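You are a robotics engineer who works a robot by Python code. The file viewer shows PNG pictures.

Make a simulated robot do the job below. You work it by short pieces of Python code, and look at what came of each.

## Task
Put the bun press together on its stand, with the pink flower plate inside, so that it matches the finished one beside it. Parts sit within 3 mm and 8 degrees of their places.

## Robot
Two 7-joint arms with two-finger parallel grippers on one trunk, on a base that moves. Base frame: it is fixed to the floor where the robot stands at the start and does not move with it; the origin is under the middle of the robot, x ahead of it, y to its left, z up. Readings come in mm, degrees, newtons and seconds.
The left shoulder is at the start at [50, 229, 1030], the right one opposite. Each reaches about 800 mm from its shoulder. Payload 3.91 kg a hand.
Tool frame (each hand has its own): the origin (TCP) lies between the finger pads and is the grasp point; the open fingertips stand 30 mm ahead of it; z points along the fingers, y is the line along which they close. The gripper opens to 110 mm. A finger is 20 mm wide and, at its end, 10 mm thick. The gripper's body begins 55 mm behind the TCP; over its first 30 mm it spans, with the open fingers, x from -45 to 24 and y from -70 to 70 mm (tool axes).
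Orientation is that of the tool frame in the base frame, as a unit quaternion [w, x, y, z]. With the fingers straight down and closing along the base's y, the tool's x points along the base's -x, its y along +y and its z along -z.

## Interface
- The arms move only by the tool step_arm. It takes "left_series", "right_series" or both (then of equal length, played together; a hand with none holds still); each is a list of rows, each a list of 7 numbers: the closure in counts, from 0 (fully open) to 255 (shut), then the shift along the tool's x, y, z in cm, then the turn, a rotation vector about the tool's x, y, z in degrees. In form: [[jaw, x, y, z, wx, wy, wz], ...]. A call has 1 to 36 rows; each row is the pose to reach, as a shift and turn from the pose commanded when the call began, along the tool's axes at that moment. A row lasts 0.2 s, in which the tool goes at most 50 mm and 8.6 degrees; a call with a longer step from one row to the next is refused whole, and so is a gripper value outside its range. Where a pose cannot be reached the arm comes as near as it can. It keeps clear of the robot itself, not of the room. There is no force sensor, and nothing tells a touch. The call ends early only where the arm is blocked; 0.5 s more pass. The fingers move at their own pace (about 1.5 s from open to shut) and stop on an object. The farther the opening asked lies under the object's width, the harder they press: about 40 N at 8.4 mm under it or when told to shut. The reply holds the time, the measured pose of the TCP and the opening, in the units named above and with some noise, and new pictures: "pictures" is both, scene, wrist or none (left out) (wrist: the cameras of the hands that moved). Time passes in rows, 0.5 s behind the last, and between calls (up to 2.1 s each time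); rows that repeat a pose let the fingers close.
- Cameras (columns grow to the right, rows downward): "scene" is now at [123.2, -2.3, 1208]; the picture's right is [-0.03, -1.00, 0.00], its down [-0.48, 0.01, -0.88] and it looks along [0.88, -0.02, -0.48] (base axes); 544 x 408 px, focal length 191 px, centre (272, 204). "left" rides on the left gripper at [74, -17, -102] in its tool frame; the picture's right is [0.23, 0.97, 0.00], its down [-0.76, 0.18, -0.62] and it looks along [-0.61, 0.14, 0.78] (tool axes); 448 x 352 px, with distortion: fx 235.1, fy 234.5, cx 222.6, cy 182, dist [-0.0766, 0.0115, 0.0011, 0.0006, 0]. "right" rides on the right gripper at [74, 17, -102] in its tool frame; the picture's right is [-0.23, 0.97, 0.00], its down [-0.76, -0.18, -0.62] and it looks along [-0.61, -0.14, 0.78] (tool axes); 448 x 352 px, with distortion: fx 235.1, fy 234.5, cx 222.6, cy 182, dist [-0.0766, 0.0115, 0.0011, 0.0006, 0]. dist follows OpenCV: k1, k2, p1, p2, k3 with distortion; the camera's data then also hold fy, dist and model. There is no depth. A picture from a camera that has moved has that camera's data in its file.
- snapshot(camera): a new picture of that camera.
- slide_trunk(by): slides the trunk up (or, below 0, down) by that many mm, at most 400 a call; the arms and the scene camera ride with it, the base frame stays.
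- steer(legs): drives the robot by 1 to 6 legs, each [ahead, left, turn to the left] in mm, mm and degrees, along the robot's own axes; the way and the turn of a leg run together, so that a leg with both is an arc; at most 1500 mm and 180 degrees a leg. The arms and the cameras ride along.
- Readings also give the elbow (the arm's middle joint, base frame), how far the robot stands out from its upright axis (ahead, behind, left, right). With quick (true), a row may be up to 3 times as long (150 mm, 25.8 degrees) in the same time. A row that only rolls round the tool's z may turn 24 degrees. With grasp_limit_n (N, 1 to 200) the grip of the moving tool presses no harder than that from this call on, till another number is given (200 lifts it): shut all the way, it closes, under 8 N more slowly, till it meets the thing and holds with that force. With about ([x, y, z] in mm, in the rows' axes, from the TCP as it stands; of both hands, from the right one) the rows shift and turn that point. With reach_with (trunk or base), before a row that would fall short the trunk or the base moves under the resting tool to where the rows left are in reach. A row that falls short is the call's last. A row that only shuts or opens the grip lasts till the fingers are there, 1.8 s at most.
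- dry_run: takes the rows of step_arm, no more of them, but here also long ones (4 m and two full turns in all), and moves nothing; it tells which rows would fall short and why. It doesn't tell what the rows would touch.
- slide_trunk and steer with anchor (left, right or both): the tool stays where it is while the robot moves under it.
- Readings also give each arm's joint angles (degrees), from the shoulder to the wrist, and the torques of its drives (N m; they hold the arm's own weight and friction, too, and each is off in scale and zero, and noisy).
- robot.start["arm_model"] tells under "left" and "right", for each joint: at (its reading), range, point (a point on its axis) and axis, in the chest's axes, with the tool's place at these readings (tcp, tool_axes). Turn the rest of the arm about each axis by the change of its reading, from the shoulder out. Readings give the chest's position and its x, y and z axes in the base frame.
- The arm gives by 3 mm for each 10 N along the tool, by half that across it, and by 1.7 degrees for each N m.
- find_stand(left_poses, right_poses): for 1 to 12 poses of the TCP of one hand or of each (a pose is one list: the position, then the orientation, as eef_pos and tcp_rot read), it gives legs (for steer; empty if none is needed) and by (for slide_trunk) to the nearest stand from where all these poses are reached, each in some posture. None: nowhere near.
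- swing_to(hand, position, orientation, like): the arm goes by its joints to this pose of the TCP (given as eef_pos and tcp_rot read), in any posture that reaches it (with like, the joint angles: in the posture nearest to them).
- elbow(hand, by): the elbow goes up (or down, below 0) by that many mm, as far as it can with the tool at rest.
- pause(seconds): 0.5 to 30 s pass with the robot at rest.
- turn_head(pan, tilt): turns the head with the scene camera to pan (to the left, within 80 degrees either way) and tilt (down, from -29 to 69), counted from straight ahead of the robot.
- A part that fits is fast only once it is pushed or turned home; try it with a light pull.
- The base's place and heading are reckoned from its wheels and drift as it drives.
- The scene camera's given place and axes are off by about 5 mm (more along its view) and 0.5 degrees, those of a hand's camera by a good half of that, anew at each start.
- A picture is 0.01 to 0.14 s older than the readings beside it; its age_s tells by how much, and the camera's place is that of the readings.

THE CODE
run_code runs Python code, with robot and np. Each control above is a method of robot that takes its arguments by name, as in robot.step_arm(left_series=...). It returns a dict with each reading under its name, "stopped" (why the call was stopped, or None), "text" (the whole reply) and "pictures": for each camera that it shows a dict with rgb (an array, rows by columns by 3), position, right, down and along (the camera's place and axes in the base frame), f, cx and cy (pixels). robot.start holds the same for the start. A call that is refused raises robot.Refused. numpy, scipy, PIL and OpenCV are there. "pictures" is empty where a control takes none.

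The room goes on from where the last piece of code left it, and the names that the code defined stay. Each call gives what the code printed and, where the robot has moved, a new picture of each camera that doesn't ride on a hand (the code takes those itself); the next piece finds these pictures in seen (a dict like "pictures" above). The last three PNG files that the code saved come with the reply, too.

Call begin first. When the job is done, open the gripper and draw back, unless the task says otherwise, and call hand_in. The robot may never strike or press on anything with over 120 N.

Request:
begin()

```text
The code runs in /workdir/runs/start0.
time_s: 0.0
left_eef_pos: [307.0, 173.3, 1150.4]
left_tcp_rot: [0.0, 0.0, 1.0, -0.002]
left_grip_width: 110.1
left_joint angles: [133.9, 42.8, -81.8, 104.2, 134.4, -115.2, 74.4]
left_joint torques: [5.93, -3.74, 2.87, -2.78, 0.01, -0.01, -0.05]
left_elbow: [222.0, 423.2, 1199.7]
right_eef_pos: [399.9, -116.7, 1159.3]
right_tcp_rot: [0.001, 0.002, 1.0, 0.0]
right_grip_width: 109.9
right_joint angles: [128.8, 26.7, -84.7, 82.1, -56.0, 115.2, -115.0]
right_joint torques: [15.56, -0.7, 2.07, -1.59, 0.07, 0.29, -0.17]
right_elbow: [273.2, -350.0, 1213.0]
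trunk travel left (down, up): [-250.0, 253.0]
robot x, y, heading: [-0.7, 0.3, -0.2]
stands out: [445.0, 295.0, 489.0, 415.0]
chest position: [-0.0, -0.6, 1030.3]
chest axes: [[1.0, 0.0, 0.0], [0.0, 1.0, 0.0], [0.0, 0.0, 1.0]]
head pan, tilt: [-1.5, 28.9]
at 0 s; pictures: scene
```

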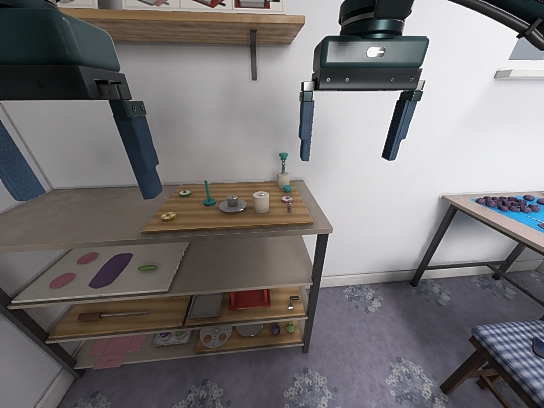

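```python
import json
from PIL import Image
s=robot.start
for k,v in s.items():
    if k not in('pictures','text'): print(k,v)
p=s['pictures']['scene']
print({k:v for k,v in p.items() if k!='rgb'})
im=Image.fromarray(p['rgb']); im.crop((130,130,340,260)).resize((1260,780),Image.LANCZOS).save('a.png')
print([m for m in dir(robot) if not m.startswith('_')])
```

```text
stopped None
time_s 0.0
left_eef_pos [307.0, 173.3, 1150.4]
left_tcp_rot [0.0, 0.0, 1.0, -0.002]
left_grip_width 110.1
left_joint angles [133.9, 42.8, -81.8, 104.2, 134.4, -115.2, 74.4]
left_joint torques [5.93, -3.74, 2.87, -2.78, 0.01, -0.01, -0.05]
left_elbow [222.0, 423.2, 1199.7]
right_eef_pos [399.9, -116.7, 1159.3]
right_tcp_rot [0.001, 0.002, 1.0, 0.0]
right_grip_width 109.9
right_joint angles [128.8, 26.7, -84.7, 82.1, -56.0, 115.2, -115.0]
right_joint torques [15.56, -0.7, 2.07, -1.59, 0.07, 0.29, -0.17]
right_elbow [273.2, -350.0, 1213.0]
trunk travel left (down, up) [-250.0, 253.0]
robot x, y, heading [-0.7, 0.3, -0.2]
stands out [445.0, 295.0, 489.0, 415.0]
chest position [-0.0, -0.6, 1030.3]
chest axes [[1.0, 0.0, 0.0], [0.0, 1.0, 0.0], [0.0, 0.0, 1.0]]
head pan, tilt [-1.5, 28.9]
arm_model {'left': {'at': [133.85, 42.8, -81.81, 104.24, 134.37, -115.17, 74.42], 'range': [[-66.0, 170.0], [-23.0, 147.0], [-147.0, 147.0], [2.0, 144.0], [-164.0, 164.0], [-115.0, 115.0], [-172.0, 172.0]], 'point': [[50.0, 164.6, 0.0], [50.0, 229.0, 0.0], [99.2, 292.2, 47.3], [221.8, 425.1, 169.0], [257.4, 351.1, 222.5], [307.2, 173.4, 309.5], [307.2, 173.3, 254.5]], 'axis': [[0.0, -1.0, 0.0], [-0.6928, 0.0, 0.7211], [-0.5291, -0.6794, -0.5084], [0.7556, -0.1046, -0.6467], [-0.2442, 0.8711, -0.4261], [-0.9629, -0.2699, 0.0], [-0.0002, 0.0009, 1.0]], 'slides': [False, False, False, False, False, False, False], 'tcp':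 [307.2, 173.2, 119.5], 'tool_axes': [[-1.0, -0.0013, -0.0002], [-0.0013, 1.0, -0.0009], [0.0002, -0.0009, -1.0]]}, 'right': {'at': [128.8, 26.75, -84.75, 82.1, -56.0, 115.16, -114.98], 'range': [[-66.0, 170.0], [-23.0, 147.0], [-147.0, 147.0], [2.0, 144.0], [-164.0, 164.0], [-115.0, 115.0], [-172.0, 172.0]], 'point': [[50.0, -164.6, 0.0], [50.0, -229.0, 0.0], [114.7, -270.9, 52.0], [271.6, -350.7, 180.5], [321.5, -283.5, 231.5], [400.0, -116.4, 318.3], [400.0, -116.4, 263.3]], 'axis': [[0.0, -1.0, 0.0], [0.6265, 0.0, -0.7794], [0.696, -0.4501, 0.5595], [-0.656, -0.0818, 0.7503], [0.3848, 0.8189, 0.4257], [-0.9051, 0.4252, 0.0003], [0.0, 0.0007, -1.0]], 'slides': [False, False, False, False, False, False, False], 'tcp': [400.0, -116.3, 128.3], 'tool_axes': [[-1.0, 0.0032, 0.0], [0.0032, 1.0, 0.0007], [0.0, 0.0007, -1.0]]}}
{'position': array([ 123.2,   -2.3, 1208. ]), 'right': array([-0.0254, -0.9997,  0.    ]), 'down': array([-0.483 ,  0.0123, -0.8755]), 'along': array([ 0.8753, -0.0222, -0.4832]), 'f': 190.7, 'cx': 272.0, 'cy': 204.0, 'age_s': 0.042}
['Refused', 'start']
at 0 s; pictures: a.png
```

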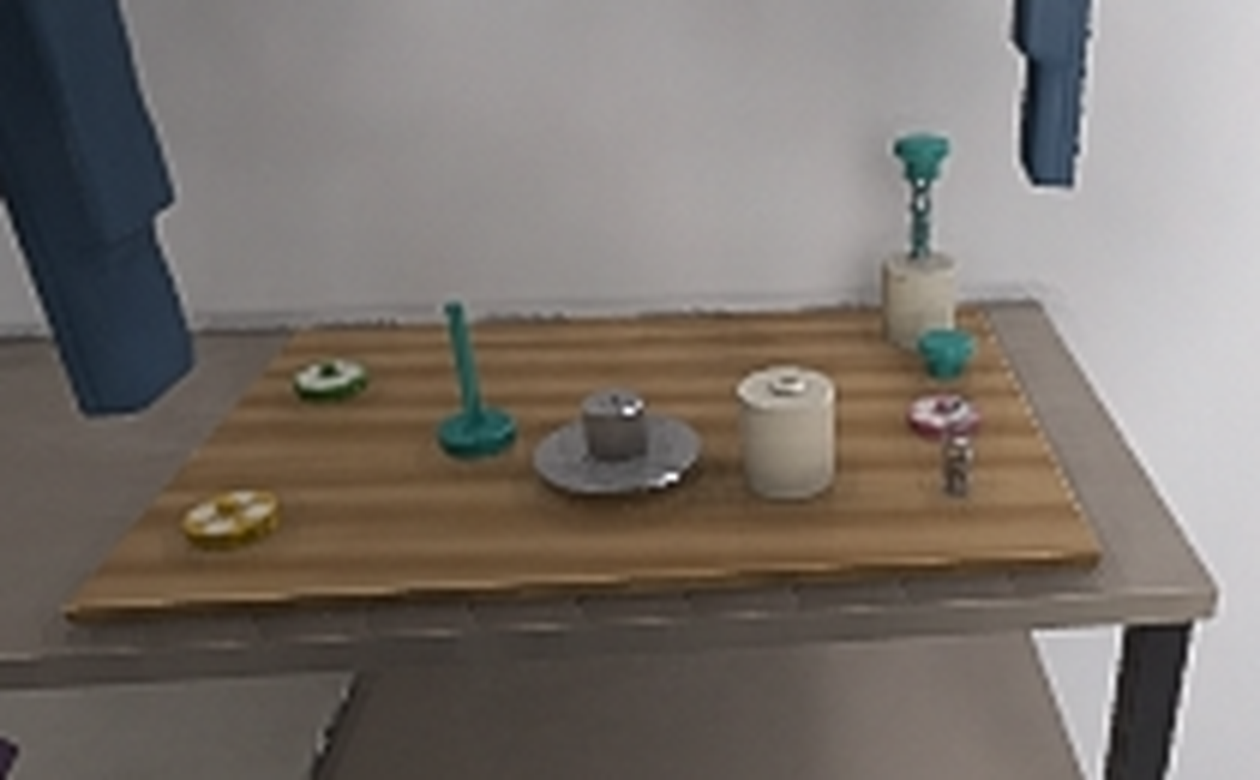

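```python
r=robot.turn_head(pan=10,tilt=-10)
p=r['pictures']['scene']
Image.fromarray(p['rgb']).resize((1088,816),Image.LANCZOS).save('a.png')
print(r['text'])
```

```text
time_s: 1.4
left_eef_pos: [307.0, 173.3, 1150.4]
left_tcp_rot: [0.0, 0.0, 1.0, -0.002]
left_grip_width: 110.1
left_joint angles: [133.9, 42.8, -81.8, 104.2, 134.4, -115.2, 74.4]
left_joint torques: [5.51, -3.64, 3.16, -2.71, -0.01, -0.04, -0.04]
left_elbow: [222.0, 423.2, 1199.7]
right_eef_pos: [399.9, -116.7, 1159.3]
right_tcp_rot: [0.001, 0.002, 1.0, 0.0]
right_grip_width: 109.9
right_joint angles: [128.8, 26.7, -84.7, 82.1, -56.0, 115.2, -115.0]
right_joint torques: [15.68, -0.98, 2.23, -1.77, 0.07, 0.23, -0.22]
right_elbow: [273.2, -350.0, 1213.0]
trunk travel left (down, up): [-250.0, 253.0]
robot x, y, heading: [-0.7, 0.3, -0.2]
stands out: [445.0, 295.0, 489.0, 415.0]
chest position: [-0.0, -0.6, 1030.3]
chest axes: [[1.0, 0.0, 0.0], [0.0, 1.0, 0.0], [0.0, 0.0, 1.0]]
head pan, tilt: [10.1, -10.0]
at 1 s; pictures: scene, a.png
```

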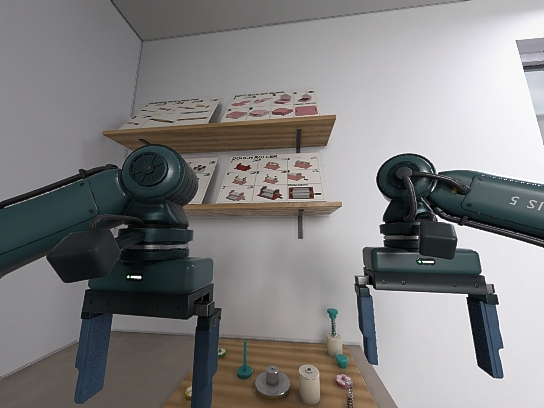

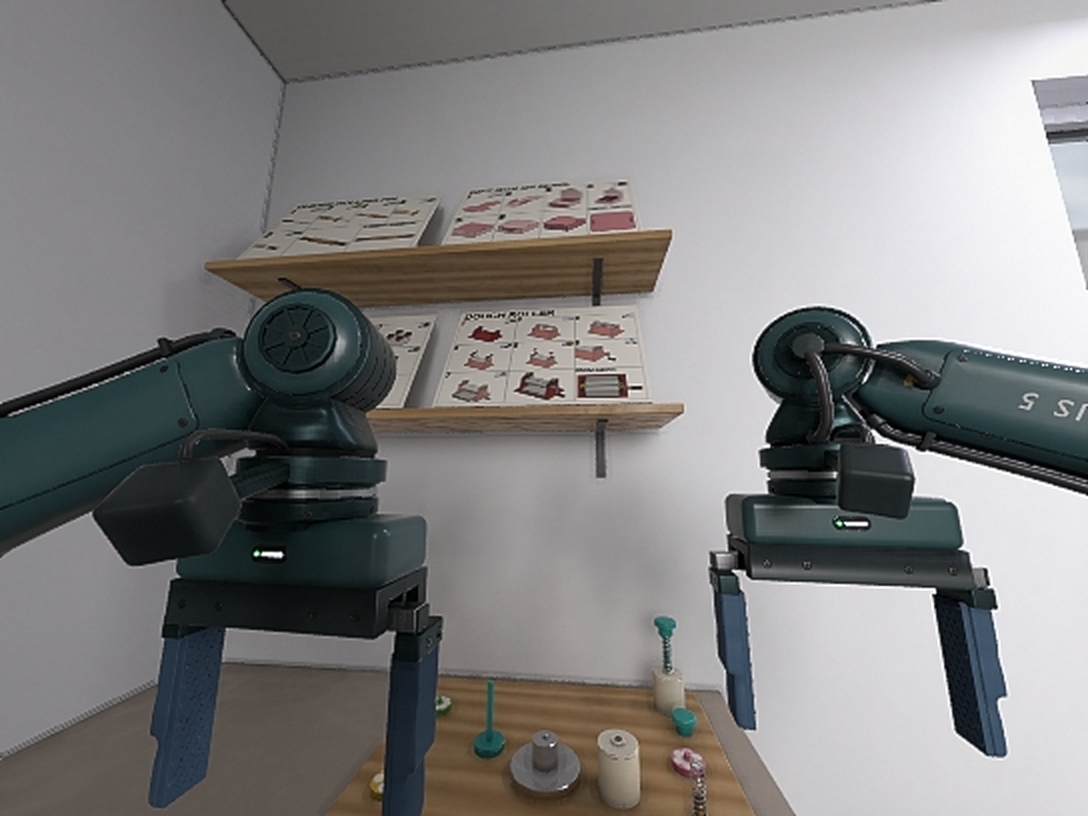

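```python
import cv2
from scipy.spatial.transform import Rotation as Rot, Slerp
from PIL import ImageDraw
np.set_printoptions(precision=2,suppress=True,linewidth=160)
def q2R(q): return Rot.from_quat([q[1],q[2],q[3],q[0]]).as_matrix()
def R2q(R):
    q=Rot.from_matrix(R).as_quat(); return [float(q[3]),float(q[0]),float(q[1]),float(q[2])]
last=r
def pose(h,rr=None):
    rr=rr or last
    return np.array(rr[h+'_eef_pos'],float),q2R(rr[h+'_tcp_rot'])
def ray(p,u,v):
    if 'dist' in p:
        K=np.array([[p['f'],0,p['cx']],[0,p.get('fy',p['f']),p['cy']],[0,0,1]])
        x,y=cv2.undistortPoints(np.array([[[u,v]]],float),K,np.array(p['dist'],float))[0,0]
    else: x,y=(u-p['cx'])/p['f'],(v-p['cy'])/p['f']
    d=p['along']+x*p['right']+y*p['down']; return d/np.linalg.norm(d)
def proj(p,X):
    X=np.atleast_2d(np.array(X,float))-p['position']
    z=X@p['along']; x=X@p['right']/z; y=X@p['down']/z
    if 'dist' in p:
        k1,k2,p1,p2,k3=p['dist']; r2=x*x+y*y; g=1+k1*r2+k2*r2**2+k3*r2**3
        x,y=x*g+2*p1*x*y+p2*(r2+2*x*x), y*g+p1*(r2+2*y*y)+2*p2*x*y
    return np.c_[p['cx']+p['f']*x,p['cy']+p.get('fy',p['f'])*y]
def onz(p,u,v,z):
    d=ray(p,u,v); return p['position']+d*(z-p['position'][2])/d[2]
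def tri(obs):
    A=np.zeros((3,3));b=np.zeros(3)
    for p,u,v in obs:
        d=ray(p,u,v);M=np.eye(3)-np.outer(d,d);A+=M;b+=M@p['position']
    X=np.linalg.solve(A,b)
    return X,[ (proj(p,X)[0]-[u,v]).round(1).tolist() for p,u,v in obs]
def show(p,name='a.png',box=None,s=None,grid=True):
    im=Image.fromarray(p['rgb'])
    if box is None: box=(0,0,im.width,im.height)
    box=tuple(int(b) for b in box)
    if s is None: s=max(1,int(min(1400/(box[2]-box[0]),1100/(box[3]-box[1]))))
    im=im.crop(box).resize(((box[2]-box[0])*s,(box[3]-box[1])*s),Image.BICUBIC)
    if grid:
        d=ImageDraw.Draw(im); st=50 if s<=3 else (20 if s<=6 else 10)
        for u in range((box[0]//st+1)*st,box[2],st):
            x=(u-box[0]+0.5)*s; d.line([x,0,x,8],fill=(255,255,0)); d.text((x+2,8),str(u),fill=(255,255,0))
        for v in range((box[1]//st+1)*st,box[3],st):
            y=(v-box[1]+0.5)*s; d.line([0,y,8,y],fill=(255,255,0)); d.text((10,y-5),str(v),fill=(255,255,0))
    if name: im.save(name)
    return im
def snap(c):
    rr=robot.snapshot(camera=c); return rr['pictures'][c]
rr=robot.snapshot(camera='left'); print(rr.keys()); pl=rr['pictures']['left']; pr=snap('right')
print({k:v for k,v in pl.items() if k!='rgb'})
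show(pl,'a.png',s=2); show(pr,'b.png',s=2)
p0=robot.start['pictures']['scene']
print(onz(p0,305,352,0), onz(p0,76,375,0))
for n,(u,v) in dict(stand=(233,207),pl=(209.5,202.5),barrel=(261.5,209),pink=(287,200),spring=(289.5,212),knob=(287.5,191),fin=(283.5,185),tabfr=(333,229),tabbr=(303,180)).items(): print(n,onz(p0,u,v,850))
```

```text
dict_keys(['stopped', 'text', 'taken', 'pictures'])
{'position': array([ 233.5,  155.9, 1252.7]), 'right': array([-0.23,  0.97, -0.  ]), 'down': array([0.76, 0.18, 0.62]), 'along': array([ 0.61,  0.14, -0.78]), 'f': 235.1, 'cx': 222.6, 'cy': 182.0, 'fy': 234.5, 'dist': array([-0.08,  0.01,  0.  ,  0.  ,  0.  ]), 'model': 'radial', 'age_s': 0.028}
[ 638.6  -195.19    0.  ] [569.25 965.73   0.  ]
stand [752.   129.12 850.  ]
pl [790.19 227.2  850.  ]
barrel [734.33  21.16 850.  ]
pink [803.59 -80.16 850.  ]
spring [710.34 -80.4  850.  ]
knob [889.18 -90.46 850.  ]
fin [956.69 -77.98 850.  ]
tabfr [ 604.46 -206.07  850.  ]
tabbr [1017.64 -181.06  850.  ]
at 1 s; pictures: a.png, b.png
```

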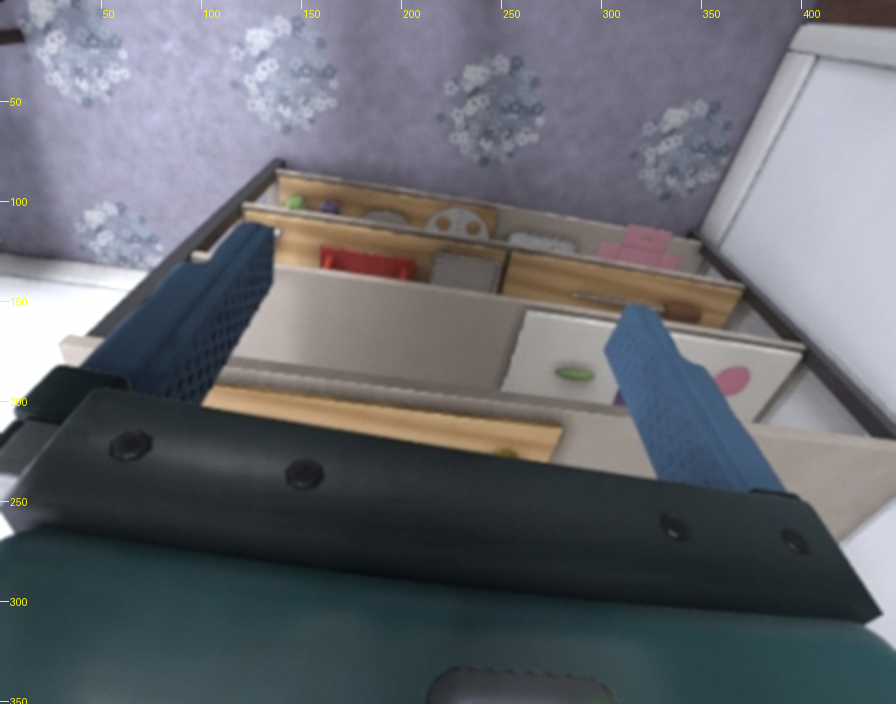

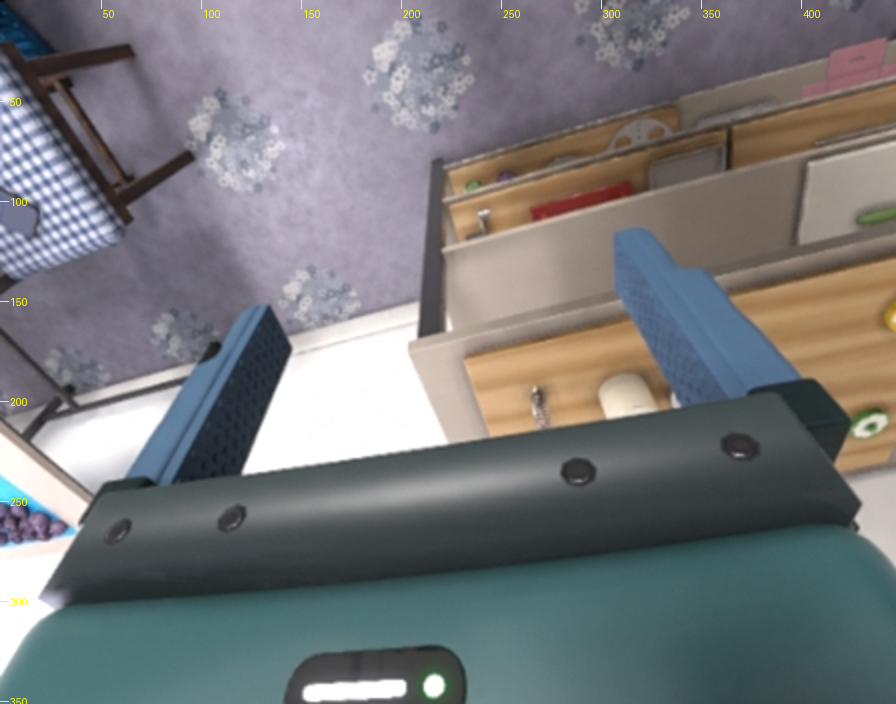

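```python
print(tri([(p0,313,222),(pr,232.5,178)]))
print(tri([(p0,332.5,228.5),(pr,204,171),(pl,30,169)]))
print(tri([(p0,141,231),(pl,280.5,212)]))
print(tri([(p0,185,193),(pr,434,211)]))
print(tri([(p0,289.5,212),(pr,268,194)]))
```

```text
(array([ 633.22, -148.69,  857.71]), [[0.1, 0.0], [0.2, 0.1]])
(array([ 617.86, -208.38,  838.28]), [[-0.6, 0.9], [0.7, 1.3], [-1.8, -0.4]])
(array([601.46, 385.21, 855.06]), [[-0.2, 0.2], [-0.3, 0.2]])
(array([863.79, 347.18, 855.99]), [[0.4, 0.4], [0.9, 0.4]])
(array([697.2 , -78.87, 857.88]), [[0.1, 0.0], [0.1, 0.1]])
at 1 s; pictures: none, as the robot has not moved
```

```python
jaw={'left':0,'right':0}
cmd={}
def sync(rr=None):
    global last
    if rr is not None: last=rr
    for h in('left','right'): cmd[h]=pose(h)
sync()
def Rdown(yaw=0,pitch=0,roll=0):
    # fingers down; yaw about base z; pitch>0 tips the fingers forward (along the yawed +x)
    R0=np.diag([-1.,1,-1])
    return Rot.from_euler('z',yaw,degrees=True).as_matrix()@Rot.from_euler('y',-pitch,degrees=True).as_matrix()@Rot.from_euler('x',roll,degrees=True).as_matrix()@R0
def rows_to(h,wps,v=35,w=7,j=None,start=None):
    P0,R0=cmd[h]; P,R=start or (P0,R0); rows=[]
    j=jaw[h] if j is None else j
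    for Pn,Rn in wps:
        Pn=np.array(Pn,float); Rn=R if Rn is None else Rn
        rv=Rot.from_matrix(R.T@Rn).as_rotvec()
        n=max(1,int(np.ceil(max(np.linalg.norm(Pn-P)/v,np.degrees(np.linalg.norm(rv))/w))))
        for i in range(1,n+1):
            t=i/n; rows.append((P+(Pn-P)*t,R@Rot.from_rotvec(rv*t).as_matrix()))
        P,R=Pn,Rn
    return rows
def rel(h,poses,j):
    P0,R0=cmd[h]
    return [[int(j)]+[float(x) for x in R0.T@(P-P0)/10]+[float(x) for x in Rot.from_matrix(R0.T@R).as_rotvec(degrees=True)] for P,R in poses]
def status(h):
    P,R=pose(h); Pc,Rc=cmd[h]
    print(h,'pos',P,'err',P-Pc,'rot err',Rot.from_matrix(R@Rc.T).as_rotvec(degrees=True),'grip',last[h+'_grip_width'],'chest z',last['chest position'][2],'\n   q',last[h+'_joint angles'],'tau',last[h+'_joint torques'])
def play(h,poses,j=None,quiet=False,**kw):
    global last
    j=jaw[h] if j is None else j
    for i in range(0,len(poses),36):
        ch=poses[i:i+36]
        last=robot.step_arm(**{h+'_series':rel(h,ch,j)},**kw); jaw[h]=j
        if last['stopped']:
            print('STOPPED',last['stopped']); print(last['text']); cmd[h]=pose(h); return False
        cmd[h]=ch[-1]
    if not quiet: status(h)
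    return True
def go(h,P=None,R=None,v=35,w=7,j=None,hold=0,quiet=False,**kw):
    P=cmd[h][0] if P is None else P
    ps=rows_to(h,[(P,R)],v,w); ps+= [ps[-1]]*hold
    return play(h,ps,j,quiet,**kw)
def dry(h,wps):
    rr=robot.dry_run(**{h+'_series':rel(h,[(np.array(P,float),R) for P,R in wps],jaw[h])}); print(rr['text']); return rr
go('left',[330,330,1050],Rdown())
r=robot.turn_head(pan=20,tilt=-10); last=r
show(r['pictures']['scene'],'a.png',box=(100,60,420,260))
```

```text
left pos [ 329.8  329.8 1047.3] err [-0.2 -0.2 -2.7] rot err [ 0.11  0.11 -0.  ] grip 110.1 chest z 1030.9 
   q [132.8, 72.0, -97.3, 114.6, 117.3, -114.4, 47.7] tau [5.19, -7.61, 3.77, -1.9, -0.07, -0.18, 0.03]
at 4 s; pictures: scene, a.png
```

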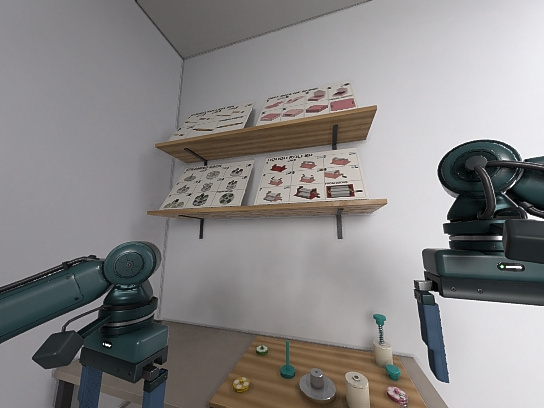

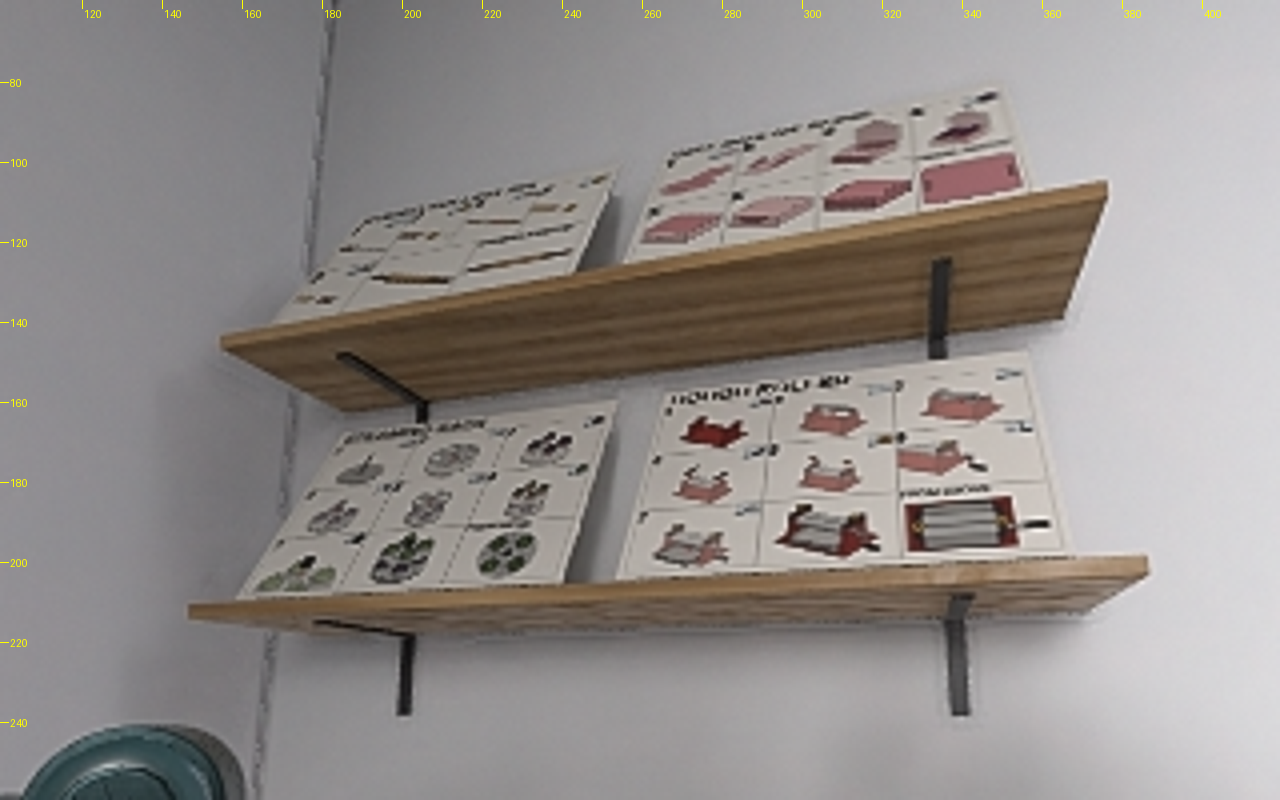

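```python
go('right',[300,-280,1080],Rdown())
r=robot.turn_head(pan=0,tilt=69); last=r
print(r['text'])
```

```text
right pos [ 299.7 -278.2 1078.3] err [-0.3  1.8 -1.7] rot err [ 0.11 -0.23 -0.11] grip 109.9 chest z 1029.3 
   q [138.2, 65.8, -95.2, 117.9, -52.5, 113.5, -120.5] tau [9.06, -4.8, 1.44, -2.12, -0.02, 0.26, -0.23]
time_s: 7.7
left_eef_pos: [329.5, 329.7, 1047.3]
left_tcp_rot: [-0.001, -0.001, 1.0, 0.002]
left_grip_width: 110.1
left_joint angles: [132.9, 72.0, -97.3, 114.6, 117.4, -114.5, 47.8]
left_joint torques: [4.74, -7.8, 3.84, -1.89, -0.01, -0.06, -0.05]
left_elbow: [137.4, 523.0, 1106.3]
right_eef_pos: [300.1, -278.1, 1078.5]
right_tcp_rot: [0.001, 0.002, 1.0, 0.0]
right_grip_width: 109.9
right_joint angles: [138.1, 65.6, -95.2, 117.8, -52.4, 113.6, -120.5]
right_joint torques: [9.91, -4.39, 1.81, -2.15, 0.01, 0.23, -0.18]
right_elbow: [149.7, -502.4, 1138.4]
trunk travel left (down, up): [-250.0, 253.0]
robot x, y, heading: [-0.7, 0.3, -0.2]
stands out: [378.0, 295.0, 582.0, 567.0]
chest position: [-0.7, -1.0, 1029.3]
chest axes: [[1.0, 0.0, 0.0], [0.0, 1.0, 0.0], [0.0, 0.0, 1.0]]
head pan, tilt: [0.0, 68.7]
at 8 s; pictures: scene
```

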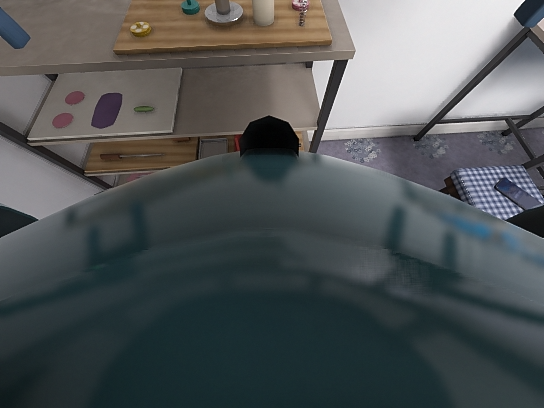

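```python
r=robot.turn_head(pan=0,tilt=35)
r=robot.steer(legs=[[190,60,0]]); sync(r); print(r['text'])
ps1=r['pictures']['scene']
show(ps1,'a.png',box=(140,130,380,280))
```

```text
time_s: 10.9
left_eef_pos: [521.5, 389.6, 1048.8]
left_tcp_rot: [-0.001, 0.001, 1.0, 0.002]
left_grip_width: 110.1
left_joint angles: [132.9, 71.9, -97.3, 114.6, 117.4, -114.5, 47.8]
left_joint torques: [4.8, -7.27, 4.03, -1.98, 0.0, -0.05, -0.06]
left_elbow: [328.2, 578.7, 1107.3]
right_eef_pos: [490.1, -219.5, 1078.1]
right_tcp_rot: [0.001, 0.003, 1.0, 0.0]
right_grip_width: 109.9
right_joint angles: [138.1, 65.6, -95.2, 117.8, -52.4, 113.6, -120.5]
right_joint torques: [9.39, -4.56, 1.99, -1.98, 0.1, 0.23, -0.18]
right_elbow: [339.9, -443.3, 1134.7]
trunk travel left (down, up): [-250.0, 253.0]
robot x, y, heading: [190.1, 64.2, -0.1]
stands out: [378.0, 295.0, 582.0, 567.0]
chest position: [189.9, 59.2, 1031.1]
chest axes: [[1.0, -0.0022, -0.0002], [0.0022, 1.0, 0.0], [0.0002, 0.0, 1.0]]
head pan, tilt: [0.0, 34.9]
at 11 s; pictures: scene, a.png
```

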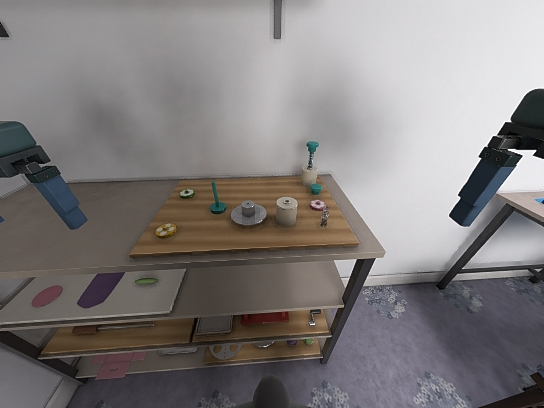

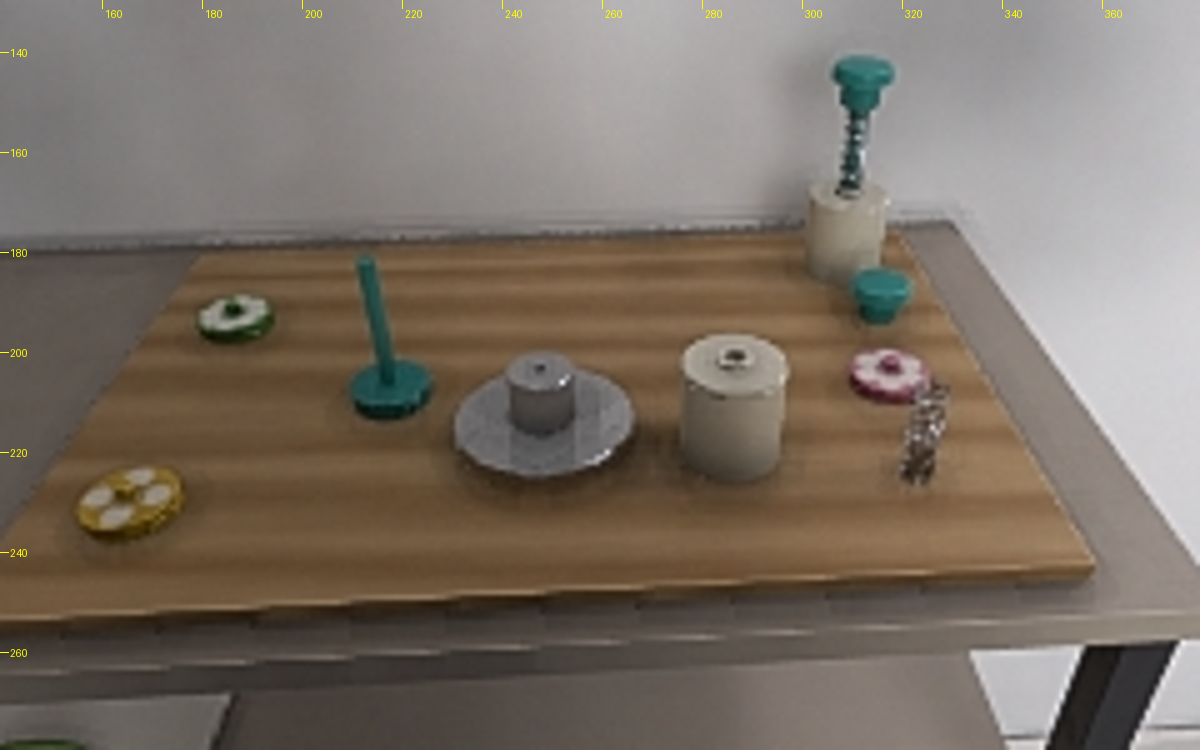

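```python
r=robot.slide_trunk(by=150,anchor='both'); sync(r); status('left'); status('right')
for n,(u,v) in dict(stand=(248.5,215),pl=(217.5,208.5),barrel=(285.5,219),pink=(317.5,205.5),spring=(323,224.5),knob=(315,192),fin=(308.5,182),green=(187,194),yellow=(165.5,231)).items(): print(n,onz(ps1,u,v,857))
dry('right',[([700,-80,1050],Rdown()),([780,-80,1000],Rdown()),([880,-80,1000],Rdown()),([880,-80,880],Rdown()),([740,130,900],Rdown()),([740,130,1050],Rdown())])
dry('left',[([700,230,1050],Rdown()),([780,230,900],Rdown()),([740,130,900],Rdown()),([740,130,1050],Rdown())])
```

```text
left pos [ 521.4  390.2 1047.5] err [0. 0. 0.] rot err [0. 0. 0.] grip 110.1 chest z 1179.3 
   q [118.4, 81.3, -107.9, 128.1, 99.4, -95.7, 46.6] tau [4.82, -5.25, 4.45, -1.01, 0.05, -0.18, -0.04]
right pos [ 491.1 -219.2 1077.3] err [0. 0. 0.] rot err [0. 0. 0.] grip 109.9 chest z 1179.3 
   q [123.5, 75.8, -105.3, 135.1, -72.1, 96.5, -120.6] tau [9.63, -3.79, 2.15, -0.95, 0.16, 0.35, -0.16]
stand [743.96 126.39 857.  ]
pl [775.87 223.23 857.  ]
barrel [725.6   20.67 857.  ]
pink [790.86 -82.16 857.  ]
spring [702.   -79.48 857.  ]
knob [870.9  -89.41 857.  ]
fin [942.76 -78.52 857.  ]
green [858.89 345.48 857.  ]
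yellow [677.36 335.43 857.  ]
right hand would fall short: row 3, 4, 5 (row 3: the arm is stretched; short by 35.0 mm and 0.0 degrees; another posture of the arm reaches the last pose; with reach_with the robot looks for a place from which the rows are in reach)
every row is in reach
at 14 s; pictures: scene
```

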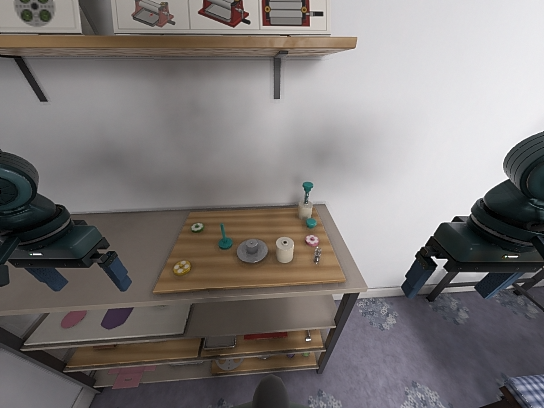

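```python
go('left',[400,460,1047],Rdown()); go('right',[400,-320,1047],Rdown()); print(last['stands out'])
```

```text
left pos [ 398.7  458.4 1046. ] err [-1.3 -1.6 -1. ] rot err [ 0.   -0.23 -0.11] grip 110.1 chest z 1182.8 
   q [116.7, 114.6, -96.1, 141.8, 97.7, -109.7, 29.1] tau [0.35, -6.13, 3.47, -0.53, 0.06, -0.16, -0.03]
right pos [ 399.6 -320.7 1048.5] err [-0.4 -0.7  1.5] rot err [ 0.11 -0.11 -0.34] grip 109.9 chest z 1181.5 
   q [121.2, 112.0, -99.0, 144.0, -79.9, 110.7, -145.0] tau [2.44, -4.54, 2.19, -0.44, 0.15, 0.31, -0.12]
[295.0, 295.0, 581.0, 587.0]
at 16 s; pictures: scene
```

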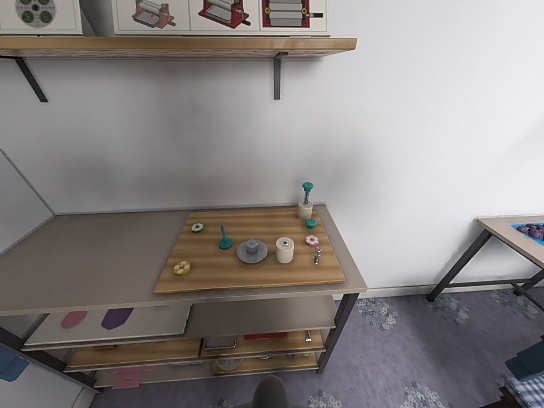

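```python
r=robot.steer(legs=[[70,0,0]]); sync(r); print(r['stopped'],r['robot x, y, heading'])
go('right',[600,-200,1060],Rdown())
go('right',[740,-60,1020],Rdown())
p1=snap('right'); show(p1,'a.png',s=3)
```

```text
None [259.5, 58.8, -0.1]
right pos [ 599.7 -200.1 1059.5] err [-0.3 -0.1 -0.5] rot err [-0.11  0.23  0.11] grip 109.9 chest z 1180.8 
   q [111.1, 67.9, -99.1, 128.7, -77.2, 93.5, -119.8] tau [12.16, -2.08, 2.94, -0.36, 0.04, 0.14, -0.21]
right pos [ 739.9  -60.  1019.1] err [-0.1  0.  -0.9] rot err [-0.11  0.23  0.11] grip 109.9 chest z 1183.6 
   q [101.8, 30.6, -101.5, 93.6, -80.0, 84.2, -118.9] tau [19.42, -0.97, 3.12, -0.54, 0.11, 0.13, -0.09]
at 21 s; pictures: scene, a.png
```

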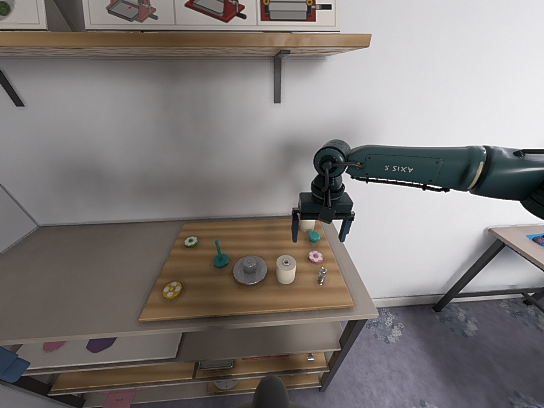

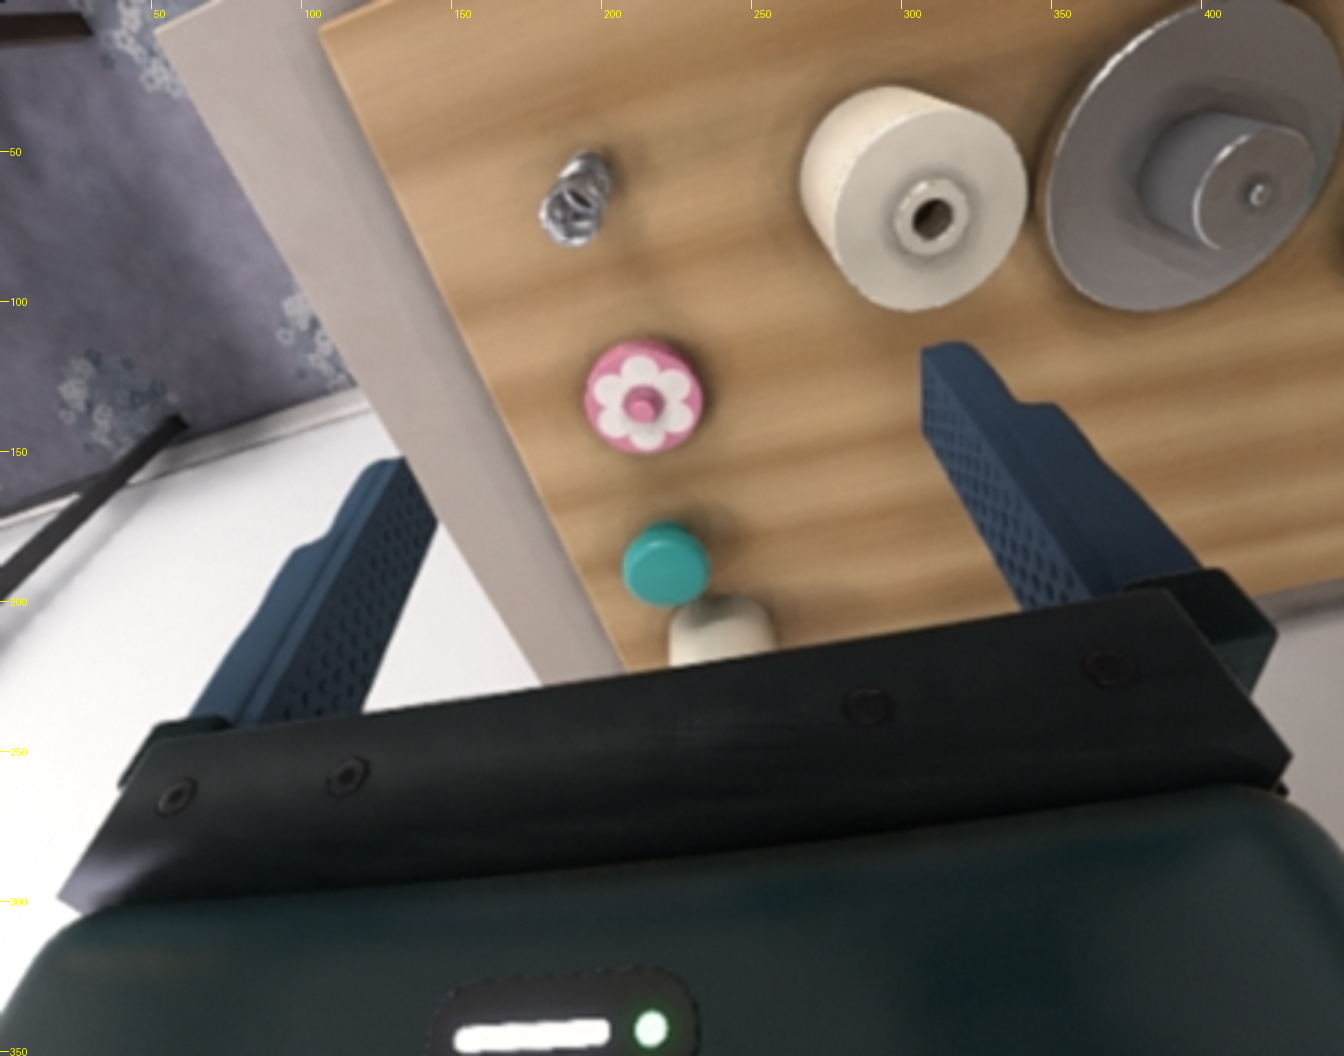

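```python
views=[]
def view(h,name=None,**kw):
    global last
    last=robot.pause(seconds=0.5)
    p=snap(h); p=dict(p); p['P'],p['R']=pose(h); p['h']=h; p['q']=last[h+'_joint angles']; views.append(p)
    if name: show(p,name,**kw)
    print('view',len(views)-1)
    return p
view('right')
go('right',[830,-80,1040],Rdown(0,30))
view('right','a.png',s=3)
go('right',[760,160,1020],Rdown(0,10))
view('right','b.png',s=3)
```

```text
view 0
right pos [ 830.6  -80.  1039.8] err [ 0.6  0.  -0.2] rot err [ 0.19 -0.02  0.17] grip 109.9 chest z 1183.6 
   q [103.3, 34.4, -104.0, 96.6, -107.3, 68.8, -112.9] tau [18.4, -1.37, 3.63, -0.37, -0.24, 0.03, -0.1]
view 1
right pos [ 759.2  159.7 1019.2] err [-0.8 -0.3 -0.8] rot err [-0.21  0.02 -0.25] grip 109.9 chest z 1183.5 
   q [98.3, -6.4, -97.6, 66.1, -88.6, 82.8, -107.5] tau [19.48, 0.67, 2.9, 0.0, -0.07, 0.14, -0.12]
view 2
at 26 s; pictures: scene, a.png, b.png
```

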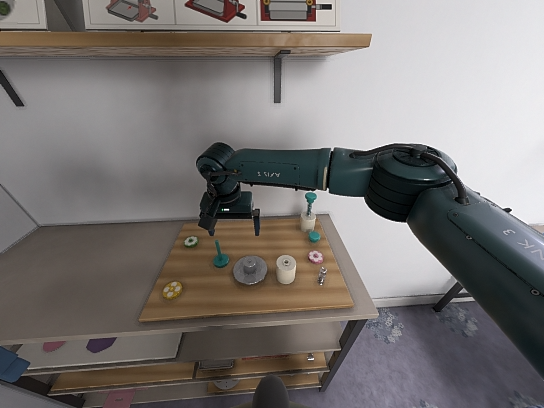

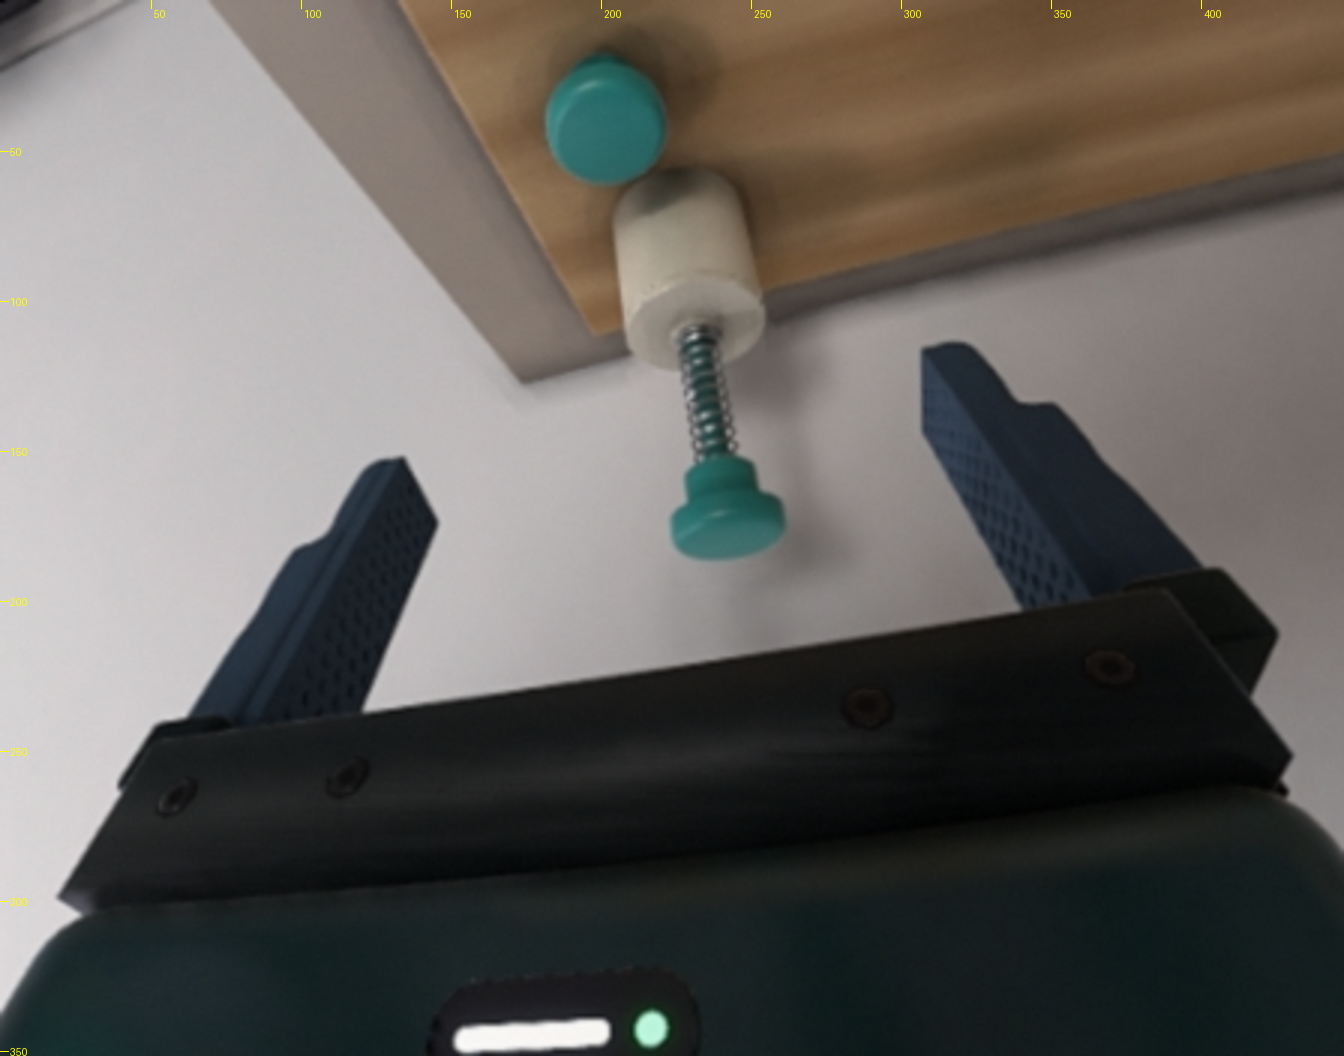

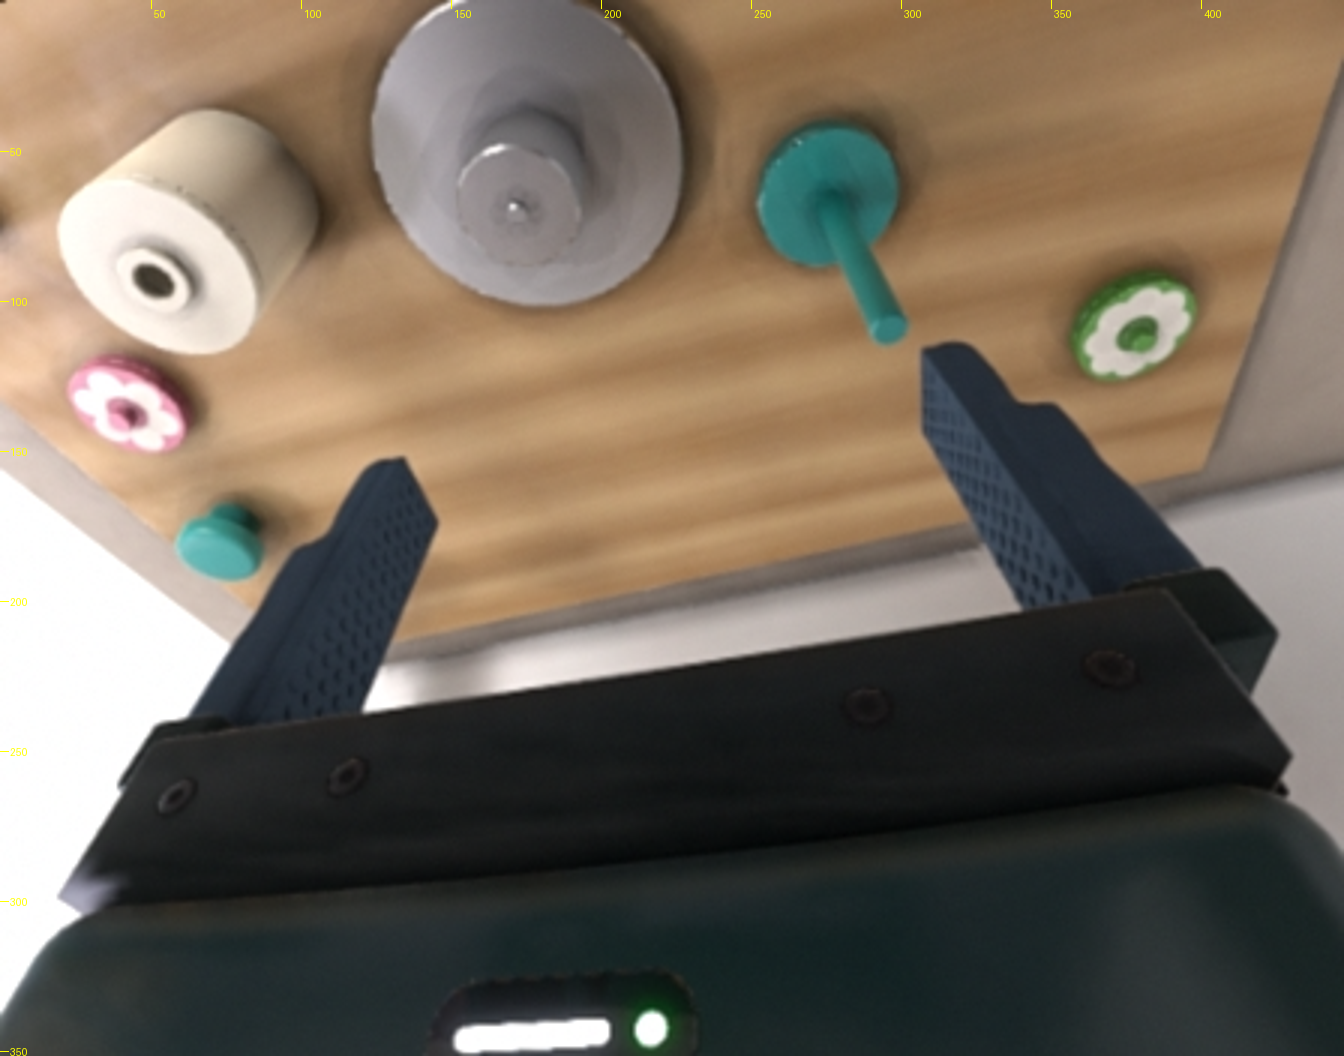

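```python
dry('right',[([640,160,1020],Rdown(0,30)),([635,160,930],Rdown(0,55)),([635,-30,930],Rdown(0,55))])
go('right',[640,160,1020],Rdown(0,30),quiet=True)
go('right',[635,160,930],Rdown(0,55))
view('right','a.png',s=3)
```

```text
every row is in reach
right pos [636.7 158.7 930.2] err [ 1.7 -1.3  0.2] rot err [ 0.   -0.18 -0.26] grip 109.9 chest z 1181.5 
   q [98.0, -18.1, -121.6, 106.4, -135.5, 92.4, -43.6] tau [13.61, 0.0, 1.81, -0.43, -0.27, 0.67, -0.12]
view 3
at 29 s; pictures: scene, a.png
```

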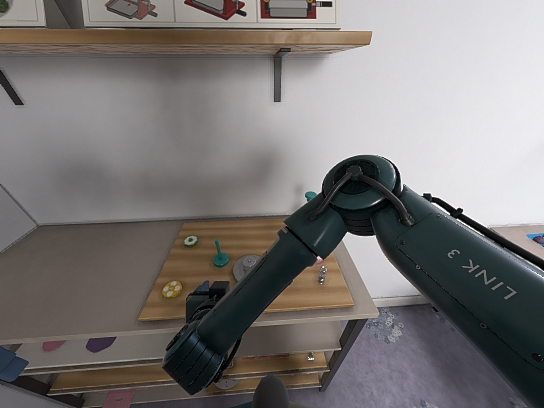

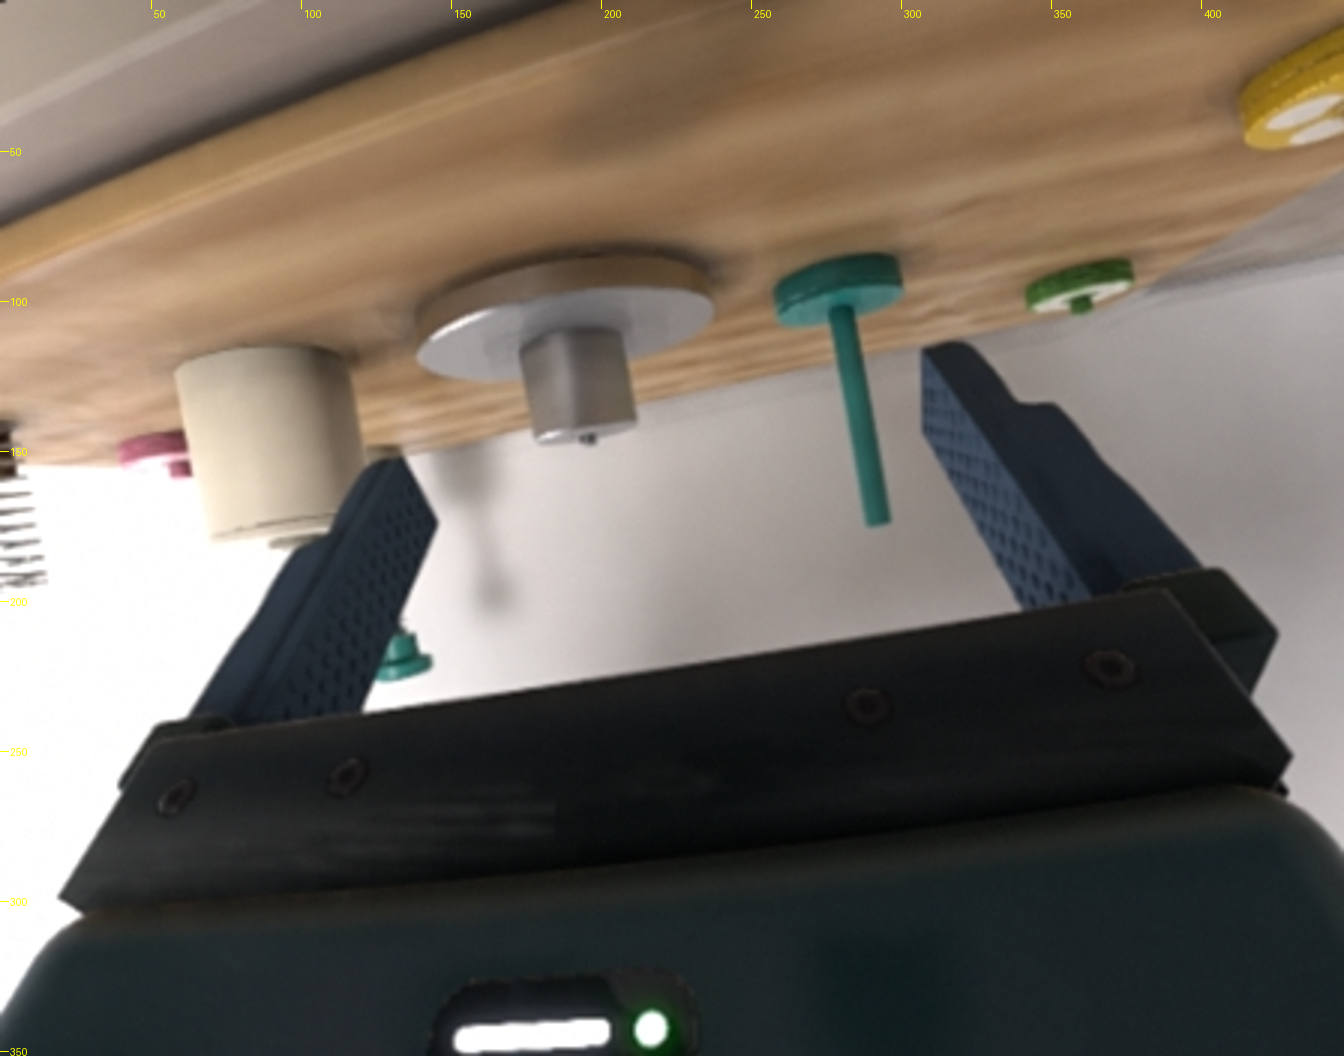

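```python
go('right',[635,20,930],Rdown(0,55))
view('right','a.png',s=3)
go('right',[635,-130,935],Rdown(10,55))
view('right','b.png',s=3)
```

```text
right pos [635.4  18.4 931.7] err [ 0.4 -1.6  1.7] rot err [-0.    0.08  0.  ] grip 109.9 chest z 1179.6 
   q [103.6, 1.1, -132.5, 130.9, -146.9, 92.3, -34.8] tau [14.99, 0.09, 1.5, 0.26, -0.18, 0.76, -0.15]
view 4
right pos [636.3 -58.9 933.5] err [ 1.3 71.1 -1.5] rot err [-0.51  0.13 -4.83] grip 109.9 chest z 1179.6 
   q [110.2, 13.6, -146.8, 141.4, -163.8, 85.4, -34.3] tau [13.2, -0.66, 1.39, 1.18, -0.11, 0.91, -0.18]
view 5
at 32 s; pictures: scene, a.png, b.png
```

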